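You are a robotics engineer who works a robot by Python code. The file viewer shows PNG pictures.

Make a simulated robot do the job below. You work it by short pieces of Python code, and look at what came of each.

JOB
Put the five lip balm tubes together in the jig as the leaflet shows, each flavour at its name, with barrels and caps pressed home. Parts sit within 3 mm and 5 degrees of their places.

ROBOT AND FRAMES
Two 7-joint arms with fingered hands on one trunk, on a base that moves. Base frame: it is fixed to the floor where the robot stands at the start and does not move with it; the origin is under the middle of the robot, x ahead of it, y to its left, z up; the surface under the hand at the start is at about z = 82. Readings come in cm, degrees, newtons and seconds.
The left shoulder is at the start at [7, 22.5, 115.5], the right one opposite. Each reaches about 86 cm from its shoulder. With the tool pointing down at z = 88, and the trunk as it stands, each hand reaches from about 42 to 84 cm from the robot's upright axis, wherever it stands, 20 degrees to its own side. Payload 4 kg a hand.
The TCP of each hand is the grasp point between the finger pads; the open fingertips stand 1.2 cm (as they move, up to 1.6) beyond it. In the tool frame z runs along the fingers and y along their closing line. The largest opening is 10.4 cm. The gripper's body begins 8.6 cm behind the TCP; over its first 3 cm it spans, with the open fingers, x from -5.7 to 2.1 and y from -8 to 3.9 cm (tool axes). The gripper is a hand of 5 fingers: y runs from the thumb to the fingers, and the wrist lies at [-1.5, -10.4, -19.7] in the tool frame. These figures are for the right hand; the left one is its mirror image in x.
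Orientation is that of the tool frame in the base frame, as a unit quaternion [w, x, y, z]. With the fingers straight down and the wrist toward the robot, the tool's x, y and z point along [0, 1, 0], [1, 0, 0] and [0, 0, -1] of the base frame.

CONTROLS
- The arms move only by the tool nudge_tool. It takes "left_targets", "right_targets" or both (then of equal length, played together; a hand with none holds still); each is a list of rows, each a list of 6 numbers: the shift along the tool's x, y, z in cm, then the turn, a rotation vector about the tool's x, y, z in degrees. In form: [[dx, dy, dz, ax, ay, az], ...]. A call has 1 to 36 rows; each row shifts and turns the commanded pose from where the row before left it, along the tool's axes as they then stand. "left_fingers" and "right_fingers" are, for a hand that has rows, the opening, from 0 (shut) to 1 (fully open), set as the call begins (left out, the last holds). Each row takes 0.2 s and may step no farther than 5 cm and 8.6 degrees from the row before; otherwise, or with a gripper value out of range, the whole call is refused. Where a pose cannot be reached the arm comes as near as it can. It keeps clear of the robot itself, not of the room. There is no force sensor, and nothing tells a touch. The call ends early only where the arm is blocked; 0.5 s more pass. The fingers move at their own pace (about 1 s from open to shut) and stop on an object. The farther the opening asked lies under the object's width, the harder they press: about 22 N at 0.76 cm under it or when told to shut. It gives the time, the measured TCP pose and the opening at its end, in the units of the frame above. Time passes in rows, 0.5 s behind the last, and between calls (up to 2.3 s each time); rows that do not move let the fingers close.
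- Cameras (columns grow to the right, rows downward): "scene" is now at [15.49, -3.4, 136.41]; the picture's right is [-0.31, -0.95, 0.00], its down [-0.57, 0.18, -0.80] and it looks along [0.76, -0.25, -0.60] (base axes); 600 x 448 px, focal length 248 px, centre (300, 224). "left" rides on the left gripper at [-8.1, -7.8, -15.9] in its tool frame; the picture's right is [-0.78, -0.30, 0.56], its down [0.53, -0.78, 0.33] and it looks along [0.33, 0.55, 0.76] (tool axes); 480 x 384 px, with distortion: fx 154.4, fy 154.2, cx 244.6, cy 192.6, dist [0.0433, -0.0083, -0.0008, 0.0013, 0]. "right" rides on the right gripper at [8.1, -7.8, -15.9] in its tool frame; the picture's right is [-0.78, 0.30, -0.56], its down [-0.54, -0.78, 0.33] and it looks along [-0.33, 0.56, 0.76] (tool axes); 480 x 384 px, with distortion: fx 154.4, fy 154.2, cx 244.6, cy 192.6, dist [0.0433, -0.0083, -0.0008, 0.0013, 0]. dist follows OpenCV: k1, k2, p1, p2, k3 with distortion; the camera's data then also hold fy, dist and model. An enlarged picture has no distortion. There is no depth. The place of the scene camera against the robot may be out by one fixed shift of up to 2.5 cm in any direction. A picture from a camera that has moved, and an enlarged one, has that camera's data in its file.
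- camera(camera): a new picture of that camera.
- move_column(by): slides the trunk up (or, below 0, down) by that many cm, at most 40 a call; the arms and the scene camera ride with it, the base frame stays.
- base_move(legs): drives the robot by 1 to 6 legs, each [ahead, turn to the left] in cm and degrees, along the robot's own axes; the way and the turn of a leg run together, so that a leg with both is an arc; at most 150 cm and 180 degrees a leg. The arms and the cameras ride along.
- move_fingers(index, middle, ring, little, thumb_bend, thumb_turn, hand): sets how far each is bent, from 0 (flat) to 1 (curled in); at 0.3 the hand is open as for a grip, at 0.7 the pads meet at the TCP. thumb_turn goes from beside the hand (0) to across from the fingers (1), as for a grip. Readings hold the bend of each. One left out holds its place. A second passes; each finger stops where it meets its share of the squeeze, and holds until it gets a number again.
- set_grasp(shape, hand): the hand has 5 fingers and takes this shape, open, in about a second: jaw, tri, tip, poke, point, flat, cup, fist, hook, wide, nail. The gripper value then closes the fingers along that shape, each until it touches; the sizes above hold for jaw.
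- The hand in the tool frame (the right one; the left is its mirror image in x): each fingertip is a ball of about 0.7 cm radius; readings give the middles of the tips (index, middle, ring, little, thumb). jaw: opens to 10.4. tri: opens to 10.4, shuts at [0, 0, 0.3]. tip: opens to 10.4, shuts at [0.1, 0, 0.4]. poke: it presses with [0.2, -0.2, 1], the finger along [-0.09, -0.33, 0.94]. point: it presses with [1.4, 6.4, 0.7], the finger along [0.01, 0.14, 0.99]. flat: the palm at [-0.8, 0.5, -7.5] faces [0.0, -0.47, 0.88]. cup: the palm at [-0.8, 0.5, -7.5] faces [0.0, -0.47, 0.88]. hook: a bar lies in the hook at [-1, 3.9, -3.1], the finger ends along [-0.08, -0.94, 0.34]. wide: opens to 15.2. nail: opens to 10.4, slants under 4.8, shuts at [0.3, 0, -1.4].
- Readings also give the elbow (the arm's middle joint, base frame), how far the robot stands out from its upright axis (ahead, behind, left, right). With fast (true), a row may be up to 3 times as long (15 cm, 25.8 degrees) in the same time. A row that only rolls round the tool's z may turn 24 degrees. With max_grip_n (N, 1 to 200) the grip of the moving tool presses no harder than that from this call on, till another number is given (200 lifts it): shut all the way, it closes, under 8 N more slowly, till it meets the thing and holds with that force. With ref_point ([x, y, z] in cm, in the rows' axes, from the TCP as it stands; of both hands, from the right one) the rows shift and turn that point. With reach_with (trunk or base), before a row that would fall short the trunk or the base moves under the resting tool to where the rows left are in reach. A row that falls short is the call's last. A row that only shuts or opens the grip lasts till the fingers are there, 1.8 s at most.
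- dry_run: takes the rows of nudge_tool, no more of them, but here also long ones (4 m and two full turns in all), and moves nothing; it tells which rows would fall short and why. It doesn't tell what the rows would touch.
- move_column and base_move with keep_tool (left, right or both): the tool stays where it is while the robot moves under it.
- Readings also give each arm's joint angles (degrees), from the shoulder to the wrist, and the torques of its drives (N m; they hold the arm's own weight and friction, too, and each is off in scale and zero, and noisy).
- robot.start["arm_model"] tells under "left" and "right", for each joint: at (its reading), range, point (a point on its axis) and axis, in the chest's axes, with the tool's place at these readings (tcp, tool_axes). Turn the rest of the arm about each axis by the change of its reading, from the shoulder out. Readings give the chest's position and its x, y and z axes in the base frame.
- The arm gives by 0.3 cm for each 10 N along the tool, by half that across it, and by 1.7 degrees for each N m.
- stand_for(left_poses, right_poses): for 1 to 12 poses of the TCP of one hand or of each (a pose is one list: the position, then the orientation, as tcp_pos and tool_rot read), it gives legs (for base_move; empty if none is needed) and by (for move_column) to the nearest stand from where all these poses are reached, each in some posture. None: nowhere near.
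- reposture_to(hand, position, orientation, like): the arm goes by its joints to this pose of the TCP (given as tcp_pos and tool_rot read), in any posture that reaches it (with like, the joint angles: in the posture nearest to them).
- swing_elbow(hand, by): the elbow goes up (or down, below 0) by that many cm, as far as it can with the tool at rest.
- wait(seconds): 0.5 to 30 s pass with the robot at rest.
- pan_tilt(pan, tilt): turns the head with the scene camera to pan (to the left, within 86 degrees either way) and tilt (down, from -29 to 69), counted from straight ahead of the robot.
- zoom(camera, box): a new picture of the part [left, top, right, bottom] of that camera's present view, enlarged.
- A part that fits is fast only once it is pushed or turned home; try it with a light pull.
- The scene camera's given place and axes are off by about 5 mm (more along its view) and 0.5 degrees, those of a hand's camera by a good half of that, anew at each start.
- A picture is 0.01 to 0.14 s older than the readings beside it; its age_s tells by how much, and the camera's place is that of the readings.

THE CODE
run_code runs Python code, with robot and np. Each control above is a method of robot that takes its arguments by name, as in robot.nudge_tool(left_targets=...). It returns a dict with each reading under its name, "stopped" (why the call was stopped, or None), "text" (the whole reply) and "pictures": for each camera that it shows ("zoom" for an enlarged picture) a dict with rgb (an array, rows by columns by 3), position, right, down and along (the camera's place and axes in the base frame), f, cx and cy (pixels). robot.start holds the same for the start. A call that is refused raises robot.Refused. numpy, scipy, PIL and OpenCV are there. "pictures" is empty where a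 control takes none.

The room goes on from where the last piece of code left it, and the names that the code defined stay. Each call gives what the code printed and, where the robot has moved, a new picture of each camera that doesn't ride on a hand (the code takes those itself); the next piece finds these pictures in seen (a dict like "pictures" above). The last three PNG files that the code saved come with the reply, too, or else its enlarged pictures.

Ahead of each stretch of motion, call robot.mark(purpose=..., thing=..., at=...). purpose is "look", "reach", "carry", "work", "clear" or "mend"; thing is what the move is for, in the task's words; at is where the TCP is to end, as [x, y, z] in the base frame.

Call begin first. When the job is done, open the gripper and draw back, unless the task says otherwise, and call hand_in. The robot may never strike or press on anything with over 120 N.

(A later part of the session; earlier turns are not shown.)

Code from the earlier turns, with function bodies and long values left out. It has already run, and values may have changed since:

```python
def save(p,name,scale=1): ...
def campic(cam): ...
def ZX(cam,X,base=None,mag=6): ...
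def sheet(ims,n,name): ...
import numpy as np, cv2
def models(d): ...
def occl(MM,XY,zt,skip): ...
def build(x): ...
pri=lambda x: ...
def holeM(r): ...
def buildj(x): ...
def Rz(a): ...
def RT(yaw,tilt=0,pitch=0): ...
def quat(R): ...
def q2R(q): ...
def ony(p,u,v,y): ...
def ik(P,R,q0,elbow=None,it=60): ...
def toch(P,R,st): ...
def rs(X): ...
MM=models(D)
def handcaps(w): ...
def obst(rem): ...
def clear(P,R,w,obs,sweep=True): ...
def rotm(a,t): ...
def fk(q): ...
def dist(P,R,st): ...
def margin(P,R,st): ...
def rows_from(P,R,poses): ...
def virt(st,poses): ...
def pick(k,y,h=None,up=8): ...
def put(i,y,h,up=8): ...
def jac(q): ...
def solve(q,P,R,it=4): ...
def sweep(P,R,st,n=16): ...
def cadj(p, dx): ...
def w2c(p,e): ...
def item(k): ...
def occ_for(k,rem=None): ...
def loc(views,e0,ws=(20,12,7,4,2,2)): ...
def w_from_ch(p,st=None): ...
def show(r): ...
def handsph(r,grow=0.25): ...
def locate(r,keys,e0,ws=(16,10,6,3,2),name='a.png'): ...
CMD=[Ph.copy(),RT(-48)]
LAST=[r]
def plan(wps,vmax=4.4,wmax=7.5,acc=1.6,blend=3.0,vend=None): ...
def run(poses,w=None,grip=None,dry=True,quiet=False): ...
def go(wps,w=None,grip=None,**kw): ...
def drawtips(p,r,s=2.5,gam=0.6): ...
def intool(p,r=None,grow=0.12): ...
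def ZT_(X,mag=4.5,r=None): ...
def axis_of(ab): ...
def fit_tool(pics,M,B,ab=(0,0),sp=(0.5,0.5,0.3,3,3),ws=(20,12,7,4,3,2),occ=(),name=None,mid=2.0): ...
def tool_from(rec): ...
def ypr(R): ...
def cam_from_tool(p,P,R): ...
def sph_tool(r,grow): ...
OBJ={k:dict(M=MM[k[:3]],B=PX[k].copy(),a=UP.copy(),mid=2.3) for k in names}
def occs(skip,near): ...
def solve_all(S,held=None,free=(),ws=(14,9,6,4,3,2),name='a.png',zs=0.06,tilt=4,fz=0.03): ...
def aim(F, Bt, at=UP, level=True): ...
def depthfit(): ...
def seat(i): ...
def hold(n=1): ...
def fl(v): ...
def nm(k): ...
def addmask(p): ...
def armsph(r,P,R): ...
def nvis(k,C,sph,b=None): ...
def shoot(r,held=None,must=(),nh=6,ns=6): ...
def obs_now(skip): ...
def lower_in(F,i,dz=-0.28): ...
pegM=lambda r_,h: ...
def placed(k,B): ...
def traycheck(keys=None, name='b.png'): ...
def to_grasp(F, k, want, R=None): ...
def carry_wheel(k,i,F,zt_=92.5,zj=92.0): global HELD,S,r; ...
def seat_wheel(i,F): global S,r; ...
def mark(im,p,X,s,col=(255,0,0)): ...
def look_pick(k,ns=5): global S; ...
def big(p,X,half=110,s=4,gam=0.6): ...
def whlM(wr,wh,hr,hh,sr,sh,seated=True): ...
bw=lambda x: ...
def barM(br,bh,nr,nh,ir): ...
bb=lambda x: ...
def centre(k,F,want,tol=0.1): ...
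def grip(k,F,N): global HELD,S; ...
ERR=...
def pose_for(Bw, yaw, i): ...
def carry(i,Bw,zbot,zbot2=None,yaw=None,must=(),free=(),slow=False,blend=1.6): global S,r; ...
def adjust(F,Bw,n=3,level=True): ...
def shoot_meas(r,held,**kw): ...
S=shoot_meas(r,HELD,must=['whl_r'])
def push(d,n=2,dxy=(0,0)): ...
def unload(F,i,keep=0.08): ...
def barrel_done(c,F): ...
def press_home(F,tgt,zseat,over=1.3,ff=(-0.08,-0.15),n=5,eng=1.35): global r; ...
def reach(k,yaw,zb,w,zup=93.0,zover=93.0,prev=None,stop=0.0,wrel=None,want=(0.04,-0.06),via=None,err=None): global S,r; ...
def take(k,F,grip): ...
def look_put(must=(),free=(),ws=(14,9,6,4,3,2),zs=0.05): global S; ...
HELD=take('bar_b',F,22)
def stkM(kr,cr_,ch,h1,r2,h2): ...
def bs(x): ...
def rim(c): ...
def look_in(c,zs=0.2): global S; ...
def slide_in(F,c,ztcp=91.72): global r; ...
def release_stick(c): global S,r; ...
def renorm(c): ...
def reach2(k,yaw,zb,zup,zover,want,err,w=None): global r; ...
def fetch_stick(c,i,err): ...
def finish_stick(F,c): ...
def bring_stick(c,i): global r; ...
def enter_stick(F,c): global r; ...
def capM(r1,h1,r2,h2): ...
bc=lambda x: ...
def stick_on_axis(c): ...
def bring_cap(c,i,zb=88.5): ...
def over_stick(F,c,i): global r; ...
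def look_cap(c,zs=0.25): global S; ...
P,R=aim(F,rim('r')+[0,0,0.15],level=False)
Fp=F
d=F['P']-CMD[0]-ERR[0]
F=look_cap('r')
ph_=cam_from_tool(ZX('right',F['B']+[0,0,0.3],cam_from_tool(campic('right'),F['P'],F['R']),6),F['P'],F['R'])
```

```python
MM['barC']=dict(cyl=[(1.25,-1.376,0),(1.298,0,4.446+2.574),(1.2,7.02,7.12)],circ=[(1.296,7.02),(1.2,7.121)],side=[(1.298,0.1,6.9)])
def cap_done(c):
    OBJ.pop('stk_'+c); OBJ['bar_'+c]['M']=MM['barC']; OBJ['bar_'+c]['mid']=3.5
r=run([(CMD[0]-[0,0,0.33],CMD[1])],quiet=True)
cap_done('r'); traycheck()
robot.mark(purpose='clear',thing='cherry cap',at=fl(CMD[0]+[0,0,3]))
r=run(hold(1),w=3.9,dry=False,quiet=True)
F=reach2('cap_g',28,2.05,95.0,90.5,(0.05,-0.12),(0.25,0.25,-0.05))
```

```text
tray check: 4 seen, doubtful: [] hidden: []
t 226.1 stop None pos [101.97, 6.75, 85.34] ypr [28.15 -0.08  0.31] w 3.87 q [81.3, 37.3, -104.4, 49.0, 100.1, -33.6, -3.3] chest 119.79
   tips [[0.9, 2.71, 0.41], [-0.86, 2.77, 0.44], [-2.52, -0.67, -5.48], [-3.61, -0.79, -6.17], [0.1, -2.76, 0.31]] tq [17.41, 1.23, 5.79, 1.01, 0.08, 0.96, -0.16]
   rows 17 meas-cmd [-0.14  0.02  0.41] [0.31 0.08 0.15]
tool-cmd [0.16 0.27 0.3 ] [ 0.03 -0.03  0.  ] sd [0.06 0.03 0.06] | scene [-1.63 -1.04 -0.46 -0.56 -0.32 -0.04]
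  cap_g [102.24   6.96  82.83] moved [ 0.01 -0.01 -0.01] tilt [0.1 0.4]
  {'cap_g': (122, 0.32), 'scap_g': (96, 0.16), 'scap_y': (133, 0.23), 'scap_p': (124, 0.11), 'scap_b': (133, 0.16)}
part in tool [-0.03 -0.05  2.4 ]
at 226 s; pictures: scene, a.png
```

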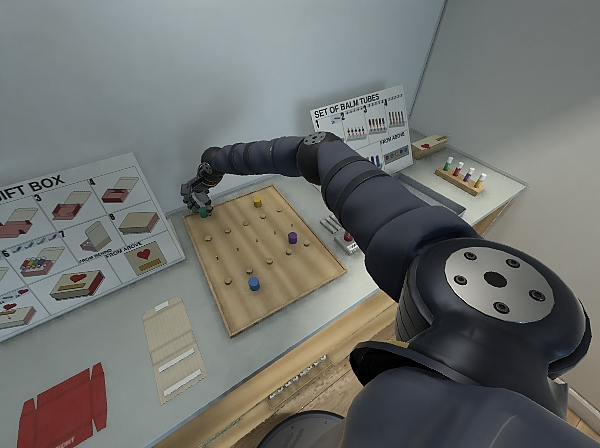

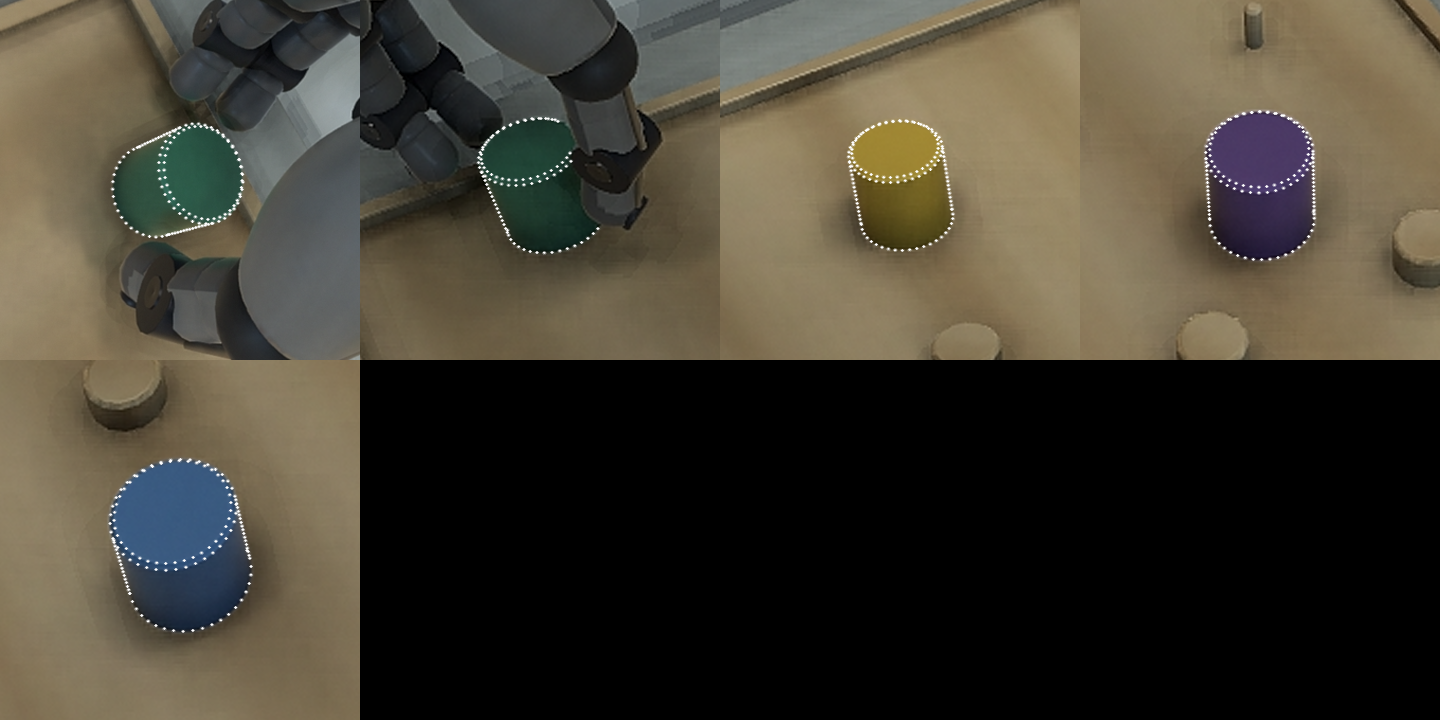

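```python
def look_pick(k,ns=5):
    global S
    S=shoot_meas(LAST[0],None,must=[k],ns=max(ns,4)) if abs(LAST[0]['right_tcp_pos'][2]-CMD[0][2])>0.25 else shoot(LAST[0],None,must=[k],ns=max(ns,4))
    F=solve_all(S,None,free=[k]); OBJ[k]['B'][:2]=F['free'][k][0][:2]; F['cmd']=(CMD[0].copy(),CMD[1].copy())
    print('part in tool',(F['R'].T@(OBJ[k]['B']-F['P'])).round(2)); return F
F=centre('cap_g',F,[0.05,-0.1,2.12],tol=0.12)
F=grip('cap_g',F,22)
assert abs(HELD['ab']).max()<4 and abs(HELD['B'][:2]).max()<0.45
F=bring_cap('g',1,zb=89.5)
```

```text
tool-cmd [0.06 0.32 0.09] [ 0.01 -0.02  0.  ] sd [0.06 0.03 0.06] | scene [-1.61 -1.05 -0.48 -0.56 -0.32 -0.02]
  cap_g [102.23   6.96  82.83] moved [-0.  0. -0.] tilt [0.1 0.3]
  {'cap_g': (123, 0.28), 'scap_g': (89, 0.18), 'scap_y': (133, 0.22), 'scap_p': (126, 0.14), 'scap_b': (134, 0.16)}
part in tool [-0.03 -0.03  1.91]
t 228.2 stop None pos [102.08, 6.91, 84.79] ypr [28.15 -0.04  0.16] w 1.9 q [80.7, 37.0, -104.1, 48.2, 100.3, -33.4, -3.8] chest 119.79
   tips [[0.97, 1.41, 0.39], [-0.94, 1.5, 0.37], [-2.46, -0.69, -5.87], [-3.66, -0.77, -6.52], [-0.1, -1.86, 0.3]] tq [17.69, 0.97, 5.74, 0.5, 0.15, 0.87, -0.06]
   rows 2 meas-cmd [-0.1   0.22  0.13] [0.16 0.04 0.15]
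tool-cmd [0.16 0.28 0.08] [-0.01  0.   -0.  ] sd [0.13 0.03 0.11] | scene [-1.61 -1.05 -0.47 -0.56 -0.31 -0.03]
held in tool [ 0.01 -0.17  1.93] [-0.3  2.3] sd [0.03 0.03 0.04 0.44 0.58] world [102.18   6.9   82.81] tilt [2.2 0.9]
  {'HELD': (59, 0.2), 'scap_y': (133, 0.23), 'scap_p': (127, 0.12), 'scap_b': (134, 0.17), 'sHELD': (52, 0.13)}
t 232.3 stop None pos [65.84, -28.12, 94.14] ypr [19.95 -2.36 -0.17] w 1.52 q [101.0, 127.8, -106.2, 110.6, 98.1, -49.3, -27.8] chest 120.34
   tips [[0.95, 1.34, 0.48], [-0.84, 1.35, 0.42], [-2.43, -0.41, -6.55], [-3.67, -0.5, -7.12], [0.05, -1.84, 0.3]] tq [-2.0, -2.88, 7.58, 2.78, 0.27, 0.85, -0.11]
   rows 18 meas-cmd [-0.02 -0.12 -0.09] [ 0.21 -0.39 -0.05]
tool-cmd [ 0.06 -0.07 -0.01] [ 0.15 -0.05 -0.16] sd [0.02 0.02 0.02] | scene [-1.65 -1.18 -0.67 -0.69 -0.32  0.05]
held in tool [ 0.03 -0.2   1.91] [0.3 1.9] sd [0.02 0.03 0.03 0.44 0.63] world [ 65.79 -28.1   92.31] tilt [-0.3  0.4]
  bar_g [ 65.83 -27.89  85.06] moved [-0.01 -0.01 -0.  ] tilt [ 0.8 -0.1]
  bar_r [ 66.02 -22.8   85.06] moved [-0.05 -0.08 -0.  ] tilt [0.4 0. ]
  {'bar_g': (109, 0.27), 'bar_r': (168, 0.22), 'stk_g': (11, 0.28), 'bar_y': (101, 0.27), 'bar_p': (113, 0.39), 'stk_p': (72, 0.45), 'HELD': (54, 0.22), 'sbar_g': (118, 0.23), 'sbar_r': (158, 0.26), 'sstk_g': (39, 0.13), 'sbar_y': (96, 0.27), 'sbar_p': (120, 0.24), 'sstk_p': (52, 0.23), 'sHELD': (66, 0.14)}
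off [-0.04 -0.21  7.24]
off rim [-0.12 -0.2   1.58]
at 232 s; pictures: scene, a.png
```

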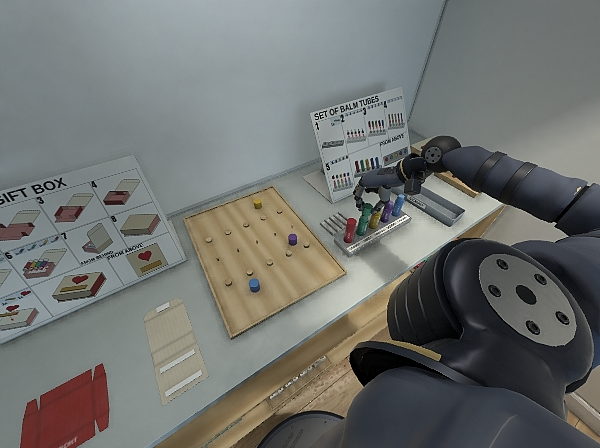

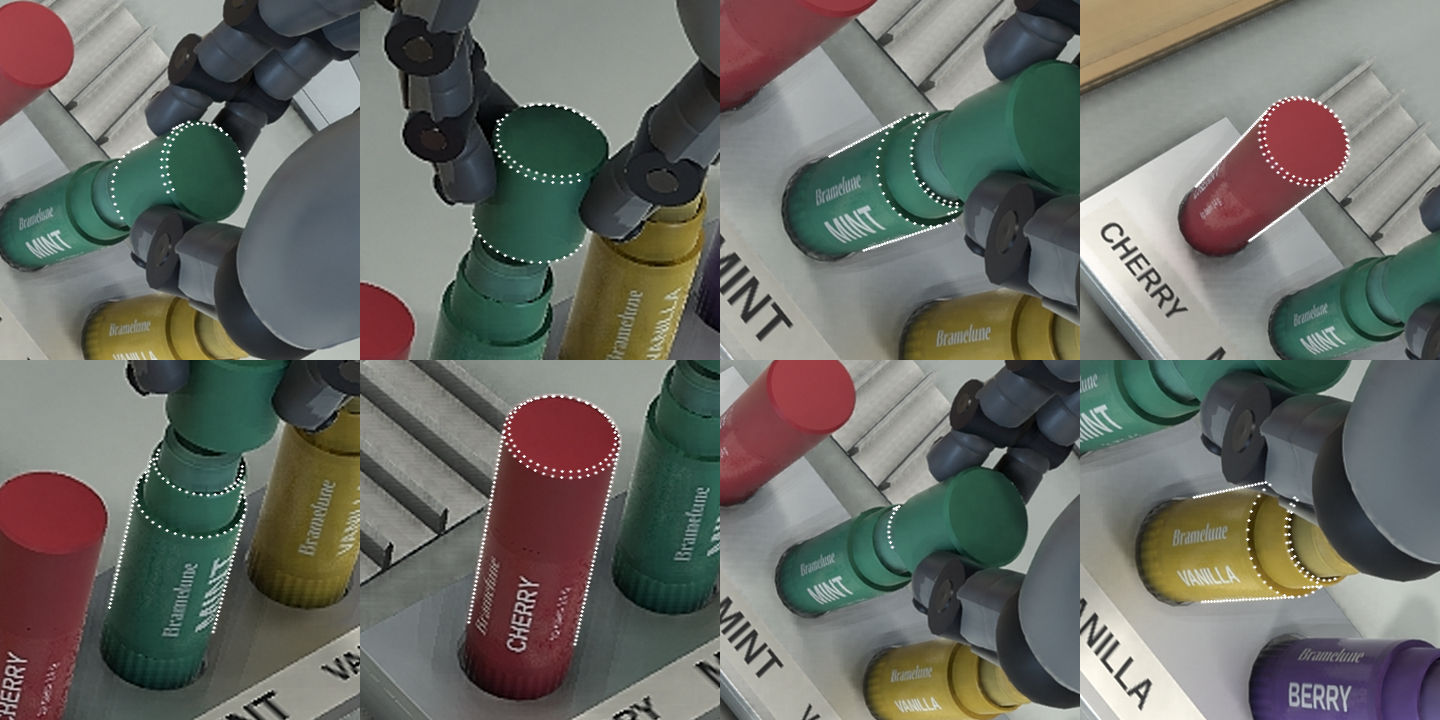

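```python
def press_cap(F,c):
    global r
    robot.mark(purpose='work',thing=nm('cap_'+c),at=fl(np.r_[rim(c)[:2],89.5+HELD['B'][2]]))
    P,R=aim(F,rim(c)+[0,0,0.15],level=bool(np.degrees(np.hypot(*F['a'][:2]))>1.0))
    r=run([(P,R),(P+[-0.01,-0.03,-0.45],R),(P+[-0.03,-0.07,-0.95],R),(P+[-0.04,-0.1,-1.45],R),(P+[-0.05,-0.16,-2.0],R),(P+[-0.05,-0.2,-2.5],R)])
    HELD['B'][2]-=0.25
    F=look_cap(c)
    ph_=cam_from_tool(ZX('right',F['B']+[0,0,0.3],cam_from_tool(campic('right'),F['P'],F['R']),6),F['P'],F['R'])
    sheet([big(ph_,F['B'],190,2,0.5),big(cadj(S['held']['scene'],F['es']),F['B']+[0,0,-0.8],95,4,0.5)],2,'b.png')
    return F
def cap_on(F,c,i):
    F=over_stick(F,c,i); off=F['B']-rim(c)
    if np.hypot(*off[:2])>0.18 or off[2]<0.1: print('NOT PRESSED'); return F
    return press_cap(F,c)
F=cap_on(F,'g',1)
```

```text
t 233.5 stop None pos [65.84, -27.87, 93.11] ypr [19.95 -2.    0.14] w 1.52 q [100.9, 127.2, -108.2, 110.4, 97.7, -47.6, -27.6] chest 120.34
   tips [[0.95, 1.34, 0.48], [-0.84, 1.35, 0.42], [-2.43, -0.41, -6.55], [-3.67, -0.5, -7.12], [0.05, -1.84, 0.3]] tq [-1.69, -2.39, 7.77, 3.21, 0.3, 0.92, -0.1]
   rows 4 meas-cmd [-0.15 -0.06  0.08] [-0.01 -0.2  -0.04]
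tool-cmd [0.02 0.07 0.08] [ 0.03  0.05 -0.15] sd [0.01 0.01 0.01] | scene [-1.68 -1.15 -0.48 -0.65 -0.25  0.12]
held in tool [ 0.02 -0.19  1.92] [0.4 1.9] sd [0.02 0.03 0.03 0.41 0.56] world [ 65.88 -27.75  91.19] tilt [0.  0.1]
  bar_g [ 65.83 -27.88  85.07] moved [-0.    0.01  0.  ] tilt [ 0.9 -0.2]
  {'bar_g': (70, 0.23), 'stk_g': (0, 0), 'bar_r': (165, 0.2), 'bar_y': (90, 0.22), 'bar_p': (116, 0.5), 'stk_p': (69, 0.42), 'HELD': (62, 0.19), 'sbar_g': (96, 0.3), 'sstk_g': (0, 0), 'sbar_r': (155, 0.21), 'sbar_y': (76, 0.3), 'sbar_p': (99, 0.19), 'scap_p': (131, 0.1), 'sHELD': (64, 0.16)}
off [0.05 0.13 6.12]
off rim [-0.04  0.15  0.46]
t 235.0 stop None pos [65.84, -27.98, 91.2] ypr [19.95 -2.52 -0.2 ] w 1.57 q [103.4, 126.9, -113.2, 108.4, 97.0, -44.9, -29.7] chest 120.66
   tips [[0.95, 1.34, 0.48], [-0.9, 1.44, 0.3], [-2.43, -0.41, -6.55], [-3.67, -0.5, -7.12], [0.05, -1.84, 0.3]] tq [-4.91, -2.25, 1.72, 1.56, -0.46, -0.54, -0.28]
   rows 6 meas-cmd [-0.14  0.18  0.98] [-0.15 -0.8  -0.05]
tool-cmd [0.08 0.05 0.02] [ 0.03 -0.03 -0.26] sd [0.   0.   0.01] | scene [-1.52 -1.03 -0.47 -0.56 -0.37  0.03]
held in tool [ 0.11 -0.27  1.66] [-1.  3.] sd [0.02 0.03 0.04 0.41 0.56] world [ 65.9  -27.9   89.54] tilt [ 0.7 -0.7]
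  {'bar_g': (40, 0.28), 'bar_r': (170, 0.25), 'bar_p': (115, 0.45), 'stk_p': (71, 0.67), 'bar_b': (109, 0.61), 'cap_p': (123, 0.24), 'HELD': (67, 0.33), 'sbar_g': (52, 0.4), 'sbar_r': (159, 0.26), 'scap_p': (129, 0.2), 'scap_b': (134, 0.18), 'scap_y': (134, 0.25), 'sHELD': (67, 0.27)}
tool-CMD [0.13 0.23 0.99] cap bottom - shoulder [ 0.   -0.    0.03]
at 235 s; pictures: scene, a.png, b.png
```

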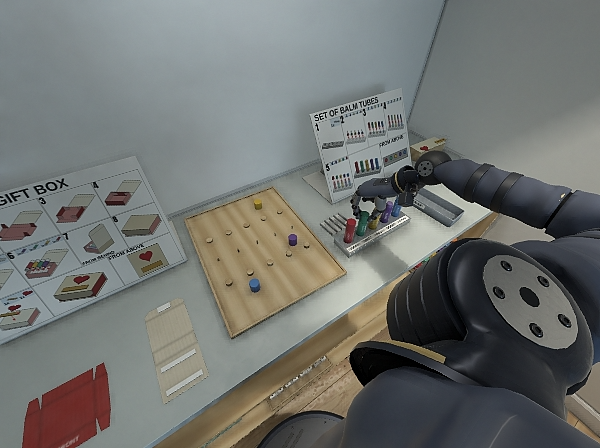

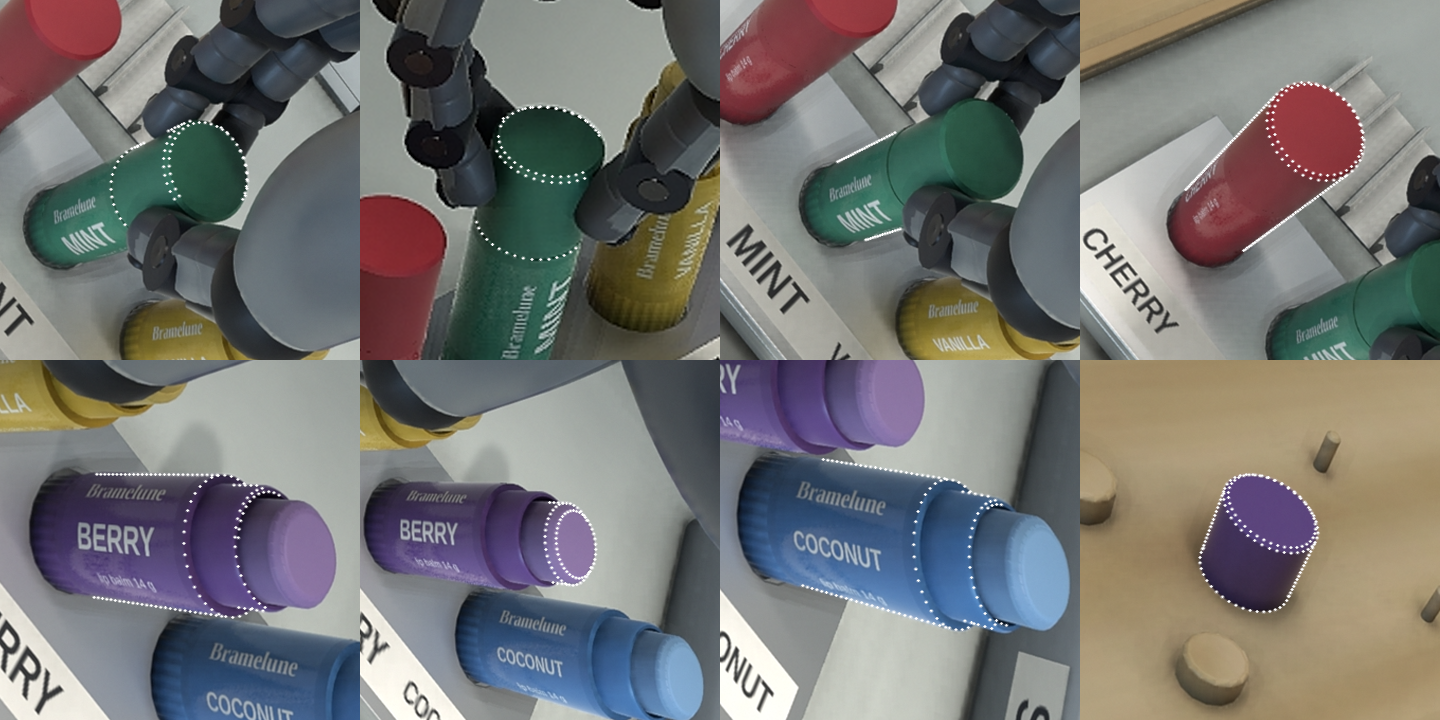

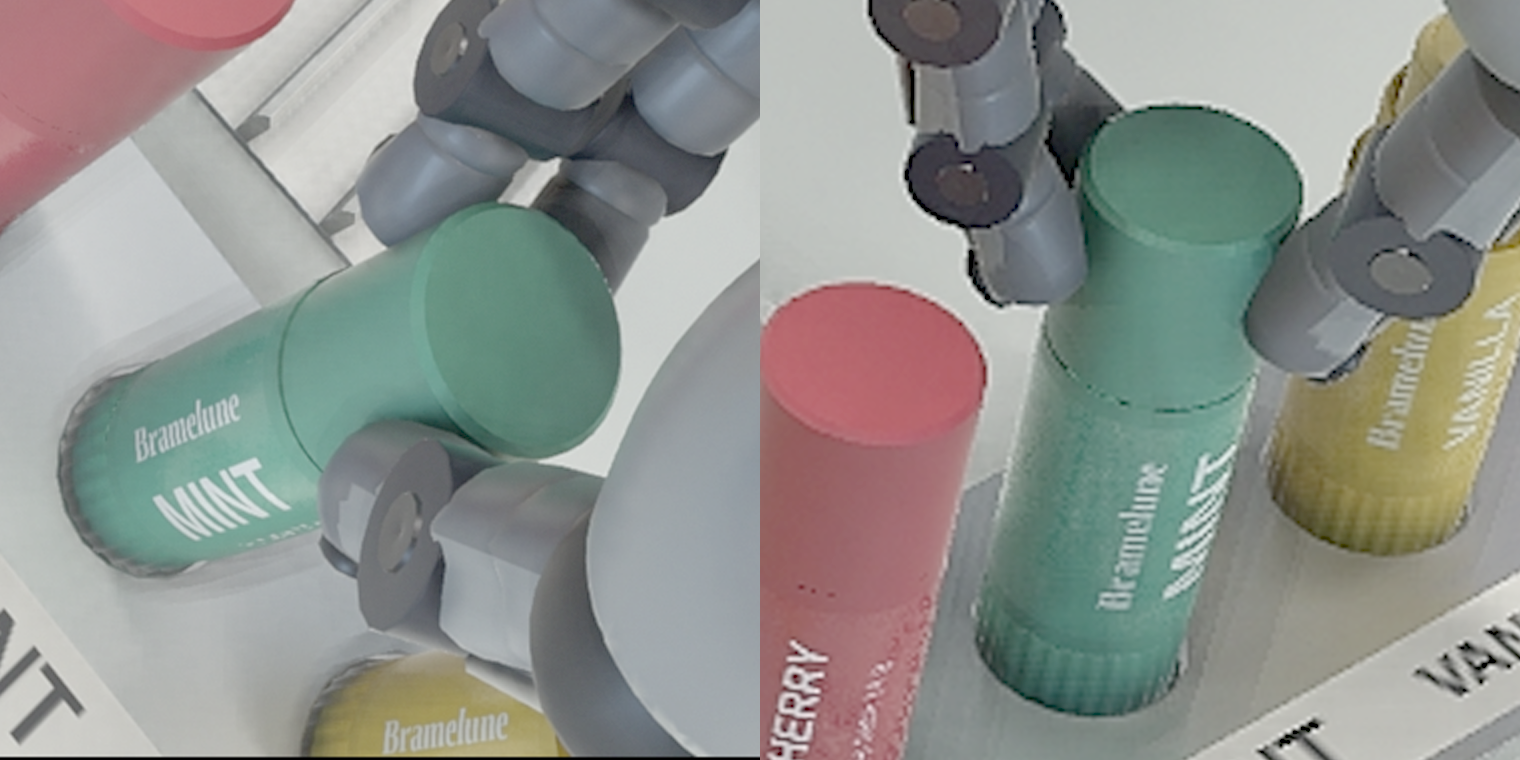

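```python
import inspect
robot.mark(purpose='clear',thing=nm('cap_g'),at=fl(CMD[0]+[0,0,0.85]))
unload(F,1,keep=0.15); cap_done('g')
r=run(hold(1),w=3.9,dry=False,quiet=True)
traycheck()
print(CMD[0], {k:OBJ[k]['B'].round(2) for k in OBJ}, ERR)
save(ZX('scene',OBJ['bar_g']['B']+[0,0,4],campic('scene')),'a.png') if False else None
```

```text
tray check: 3 seen, doubtful: [] hidden: []
[ 65.97160726 -28.08183556  91.00426358] {'cap_y': array([95.96, -9.56, 82.83]), 'cap_p': array([75.99, -9.86, 82.83]), 'cap_b': array([69.53,  6.7 , 82.83]), 'bar_r': array([ 66.02, -22.8 ,  85.07]), 'bar_g': array([ 65.83, -27.88,  85.07]), 'bar_y': array([ 65.43, -32.87,  85.07]), 'bar_p': array([ 64.99, -37.81,  85.07]), 'bar_b': array([ 64.8 , -42.8 ,  85.07]), 'stk_y': array([ 65.52, -32.9 ,  85.52]), 'stk_p': array([ 65.  , -37.84,  85.52]), 'stk_b': array([ 64.81, -42.77,  85.52])} {0: array([ 0.14,  0.08, -0.03]), 1: array([0.15, 0.12, 0.05]), 2: array([0.02, 0.1 , 0.04]), 3: array([0.1 , 0.08, 0.05]), 4: array([0.03, 0.09, 0.  ])}
at 237 s; pictures: scene, 2007_zoom.png, 2008_zoom.png, 2009_zoom.png
```

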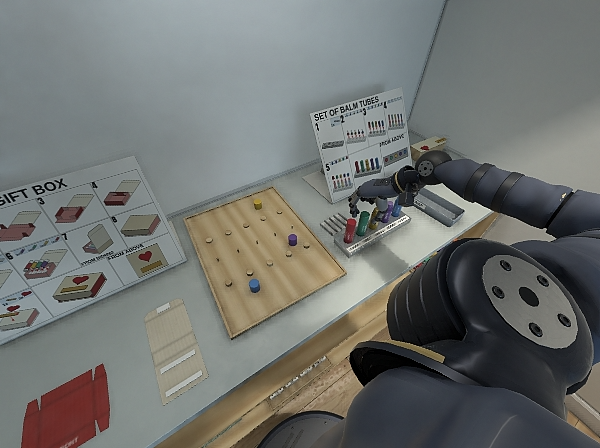

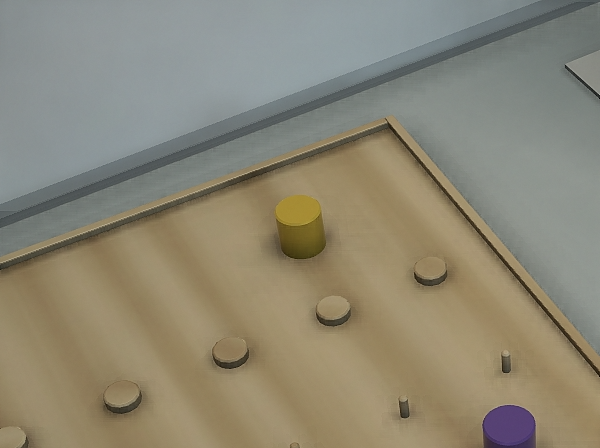

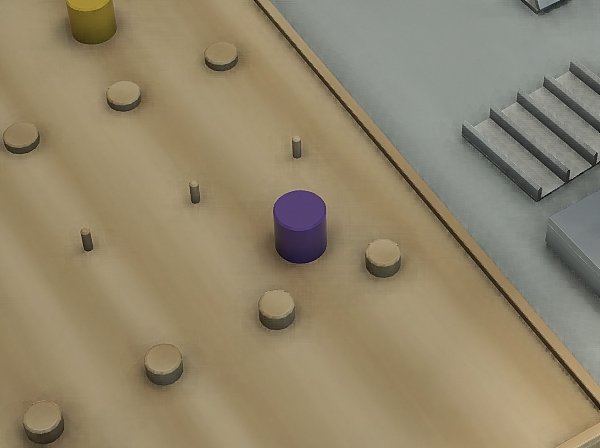

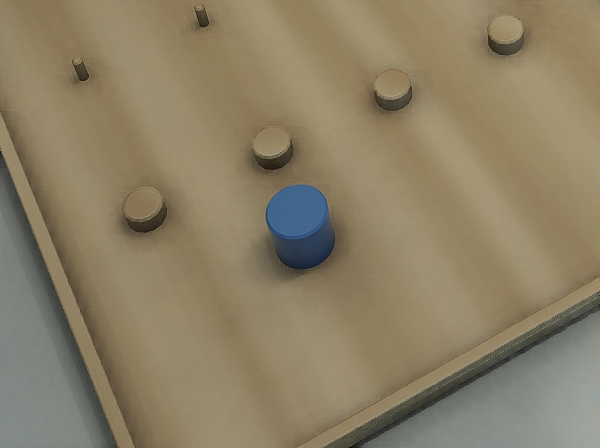

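```python
F=reach2('cap_y',32,2.05,95.0,90.5,(0.05,-0.12),(0.25,0.2,0.1))
```

```text
t 240.5 stop None pos [95.8, -9.68, 85.01] ypr [32.   -0.41 -0.03] w 4.0 q [79.6, 59.9, -106.4, 60.6, 119.0, -30.9, -31.9] chest 121.08
   tips [[0.89, 2.64, 0.39], [-0.9, 2.57, 0.38], [-2.54, -0.62, -5.51], [-3.63, -0.83, -6.21], [-0.06, -2.83, 0.2]] tq [14.13, 2.43, 6.01, 0.95, 0.21, 0.84, -0.06]
   rows 14 meas-cmd [-0.04  0.06  0.23] [ 0.19 -0.37  0.  ]
tool-cmd [0.24 0.19 0.13] [ 0.04 -0.06 -0.  ] sd [0.06 0.03 0.06] | scene [-1.59 -1.02 -0.43 -0.56 -0.34  0.03]
  cap_y [95.94 -9.57 82.83] moved [-0.02 -0.01 -0.  ] tilt [0.4 0.3]
  {'cap_y': (128, 0.25), 'scap_y': (133, 0.21), 'scap_p': (123, 0.29), 'scap_b': (134, 0.12), 'sbar_r': (161, 0.28), 'sbar_g': (159, 0.4)}
part in tool [ 0.05 -0.14  2.08]
at 240 s; pictures: scene, a.png
```

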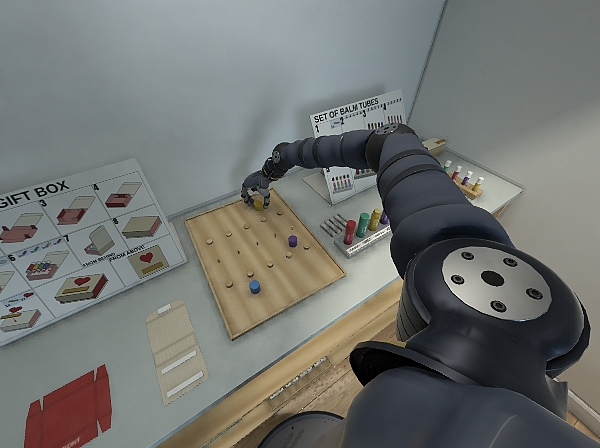

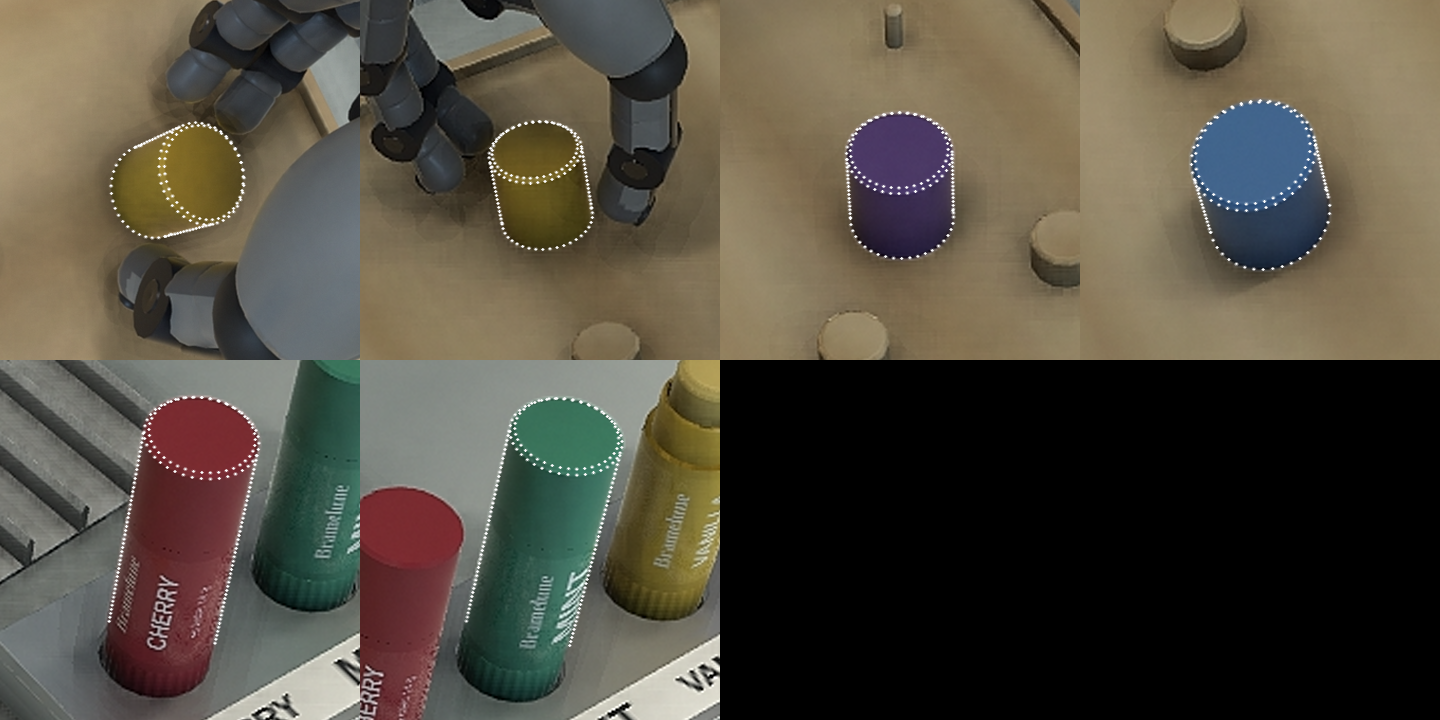

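```python
F=centre('cap_y',F,[0.05,-0.1,2.1],tol=0.15); F=grip('cap_y',F,22)
```

```text
t 242.0 stop None pos [95.8, -9.71, 85.03] ypr [32.   -0.41 -0.03] w 1.92 q [79.7, 59.9, -106.5, 60.6, 119.0, -30.9, -31.9] chest 121.08
   tips [[0.94, 1.51, 0.44], [-0.92, 1.55, 0.44], [-2.45, -0.68, -5.77], [-3.68, -0.8, -6.32], [0.11, -1.86, 0.39]] tq [13.16, 2.34, 6.33, 1.03, 0.22, 0.73, -0.08]
   rows 2 meas-cmd [-0.04  0.03  0.25] [ 0.19 -0.37  0.  ]
tool-cmd [0.25 0.13 0.13] [ 0.01 -0.03 -0.  ] sd [0.12 0.06 0.11] | scene [-1.58 -1.03 -0.42 -0.57 -0.34  0.03]
held in tool [ 0.17 -0.13  2.09] [-1.3  1.7] sd [0.03 0.03 0.04 0.43 0.53] world [95.89 -9.54 82.83] tilt [ 2.1 -0.2]
  {'HELD': (62, 0.24), 'scap_p': (123, 0.33), 'scap_b': (134, 0.12), 'sbar_r': (160, 0.27), 'sbar_g': (164, 0.38), 'sHELD': (66, 0.12)}
at 242 s; pictures: scene, a.png
```

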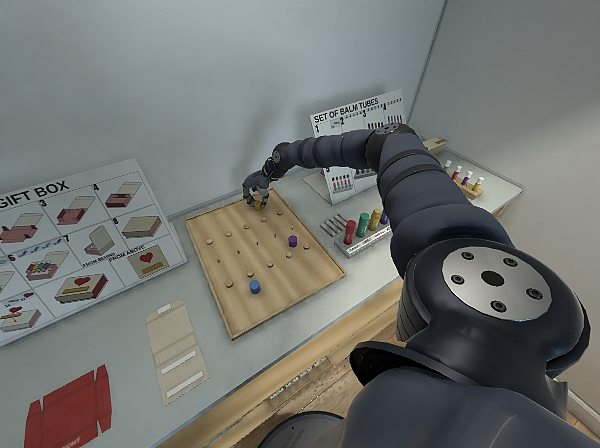

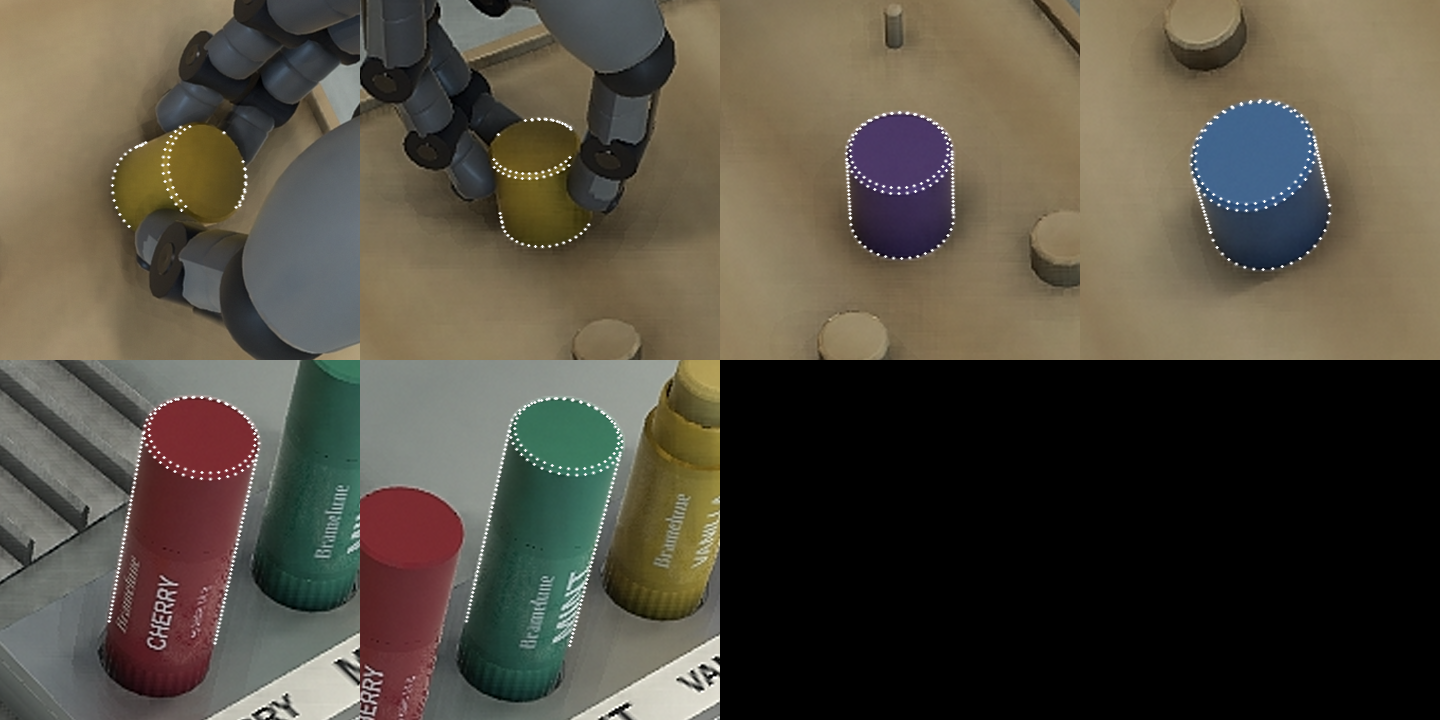

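```python
F=bring_cap('y',2,zb=90.0)
```

```text
t 245.5 stop None pos [65.53, -33.18, 94.43] ypr [20.22 -2.02 -0.69] w 1.6 q [101.7, 126.9, -105.4, 101.0, 104.4, -52.4, -38.5] chest 120.71
   tips [[0.94, 1.51, 0.44], [-0.84, 1.42, 0.36], [-2.56, -0.45, -6.57], [-3.68, -0.48, -7.09], [0.11, -1.86, 0.39]] tq [-2.3, -3.21, 8.12, 2.7, 0.43, 0.77, -0.08]
   rows 15 meas-cmd [-0.09 -0.09  0.03] [ 0.2  -0.37  0.21]
tool-cmd [0.07 0.03 0.02] [ 0.1  -0.04  0.06] sd [0.02 0.02 0.02] | scene [-1.66 -1.19 -0.64 -0.72 -0.3   0.01]
held in tool [ 0.24 -0.19  2.07] [-2.   1.9] sd [0.02 0.02 0.03 0.38 0.48] world [ 65.49 -32.91  92.35] tilt [ 0.7 -1.1]
  bar_y [ 65.44 -32.87  85.06] moved [ 0.01 -0.   -0.  ] tilt [0.9 0.1]
  bar_g [ 65.84 -27.94  85.06] moved [ 0.01 -0.06 -0.01] tilt [0.6 0.1]
  {'bar_y': (120, 0.16), 'bar_g': (164, 0.2), 'stk_y': (3, 0.3), 'bar_p': (94, 0.22), 'stk_p': (35, 0.38), 'stk_b': (74, 0.3), 'HELD': (69, 0.2), 'sbar_y': (135, 0.33), 'sbar_g': (167, 0.19), 'sstk_y': (36, 0.21), 'sbar_p': (92, 0.23), 'sstk_b': (51, 0.36), 'sbar_b': (103, 0.36), 'sHELD': (75, 0.15)}
off [ 0.05 -0.04  7.28]
off rim [-0.03 -0.04  1.62]
at 245 s; pictures: scene, a.png
```

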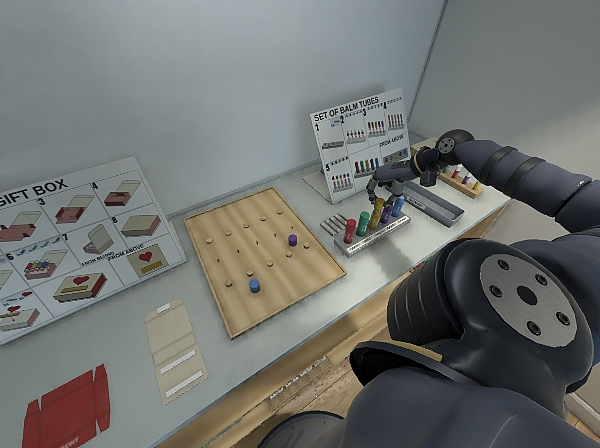

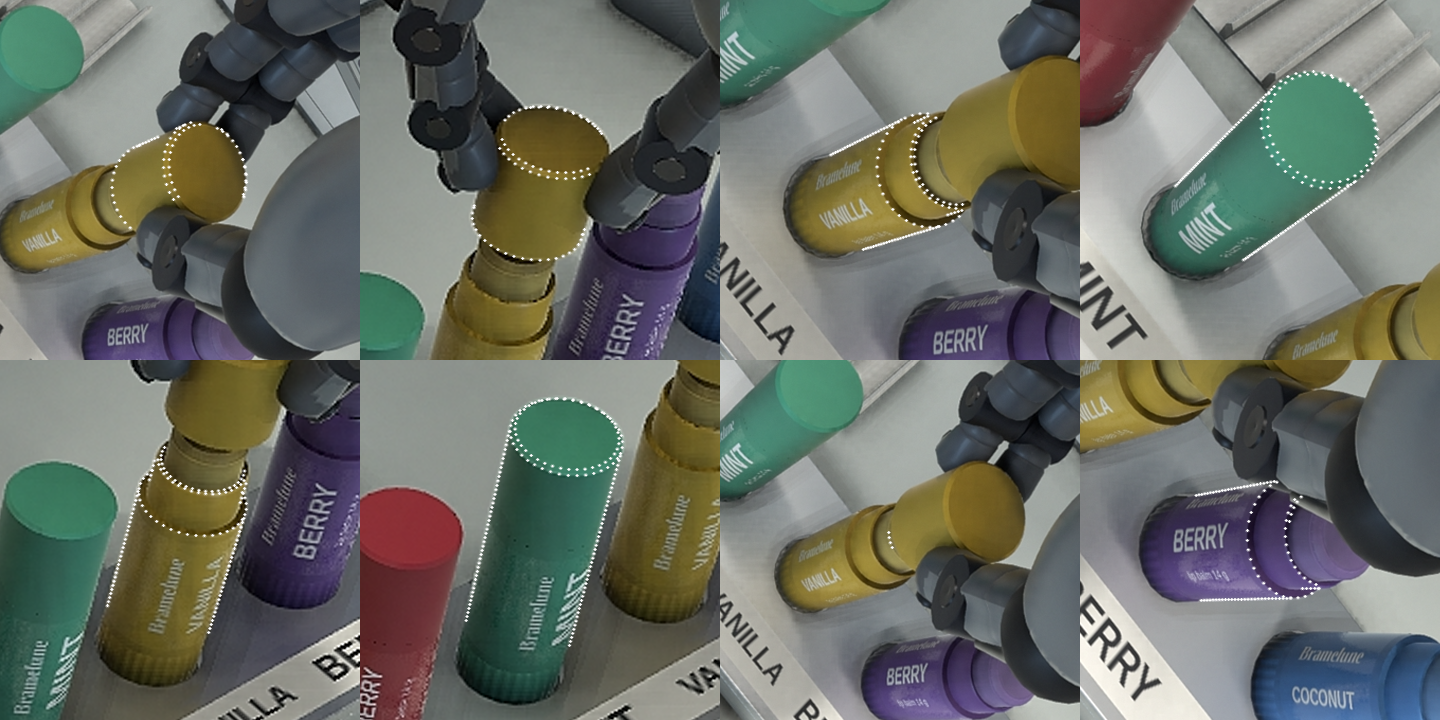

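```python
F=cap_on(F,'y',2)
```

```text
t 246.5 stop None pos [65.63, -33.03, 93.15] ypr [20.08 -2.17 -1.7 ] w 1.61 q [101.8, 127.1, -107.6, 101.6, 103.2, -49.6, -38.8] chest 120.71
   tips [[0.99, 1.45, 0.24], [-0.84, 1.42, 0.36], [-2.56, -0.45, -6.57], [-3.68, -0.48, -7.09], [0.11, -1.86, 0.39]] tq [-1.11, -3.16, 7.64, 2.12, 0.5, 0.89, -0.2]
   rows 4 meas-cmd [ 0.01 -0.02 -0.02] [ 0.44 -0.16  0.04]
tool-cmd [0.08 0.05 0.04] [0.29 0.11 0.11] sd [0.01 0.01 0.01] | scene [-1.66 -1.21 -0.59 -0.72 -0.29  0.03]
held in tool [ 0.23 -0.18  2.07] [-1.7  1.3] sd [0.02 0.02 0.03 0.4  0.48] world [ 65.55 -32.84  91.13] tilt [-0.5 -0.1]
  bar_y [ 65.45 -32.87  85.07] moved [0.01 0.01 0.  ] tilt [ 0.7 -0.1]
  {'bar_y': (76, 0.1), 'stk_y': (0, 0), 'bar_p': (80, 0.32), 'bar_g': (162, 0.26), 'stk_b': (70, 0.41), 'bar_b': (114, 0.53), 'HELD': (66, 0.23), 'sbar_y': (110, 0.22), 'sstk_y': (0, 0), 'sbar_g': (164, 0.21), 'sstk_b': (33, 0.39), 'sbar_b': (76, 0.43), 'sbar_r': (164, 0.35), 'sHELD': (74, 0.16)}
off [0.1  0.02 6.06]
off rim [0.03 0.03 0.41]
t 248.0 stop None pos [65.6, -33.15, 91.34] ypr [20.35 -2.59 -2.11] w 1.68 q [103.0, 126.7, -111.6, 100.1, 103.8, -46.6, -41.3] chest 120.76
   tips [[0.91, 1.35, 0.22], [-0.88, 1.4, 0.29], [-2.56, -0.45, -6.57], [-3.68, -0.48, -7.09], [0.22, -1.79, 0.37]] tq [-4.64, -2.02, 2.23, 1.77, -0.44, -0.58, -0.29]
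   rows 6 meas-cmd [0.05 0.09 0.93] [ 0.2  -0.69  0.29]
tool-cmd [-0.11  0.14  0.08] [-0.11 -0.06 -0.28] sd [0.   0.   0.01] | scene [-1.6  -1.01 -0.47 -0.54 -0.31  0.05]
held in tool [ 0.27 -0.24  1.85] [-2.4  2.5] sd [0.02 0.03 0.03 0.41 0.49] world [ 65.48 -32.88  89.53] tilt [-0.1 -0.2]
  {'bar_y': (43, 0.28), 'bar_g': (164, 0.39), 'stk_b': (65, 0.31), 'bar_b': (115, 0.36), 'bar_r': (167, 0.59), 'cap_p': (122, 0.28), 'HELD': (75, 0.38), 'sbar_y': (53, 0.4), 'sbar_g': (158, 0.28), 'sbar_r': (167, 0.43), 'scap_p': (129, 0.27), 'scap_b': (135, 0.18), 'sHELD': (72, 0.11)}
tool-CMD [0.15 0.23 0.99] cap bottom - shoulder [-0.02 -0.    0.02]
at 248 s; pictures: scene, a.png, b.png
```

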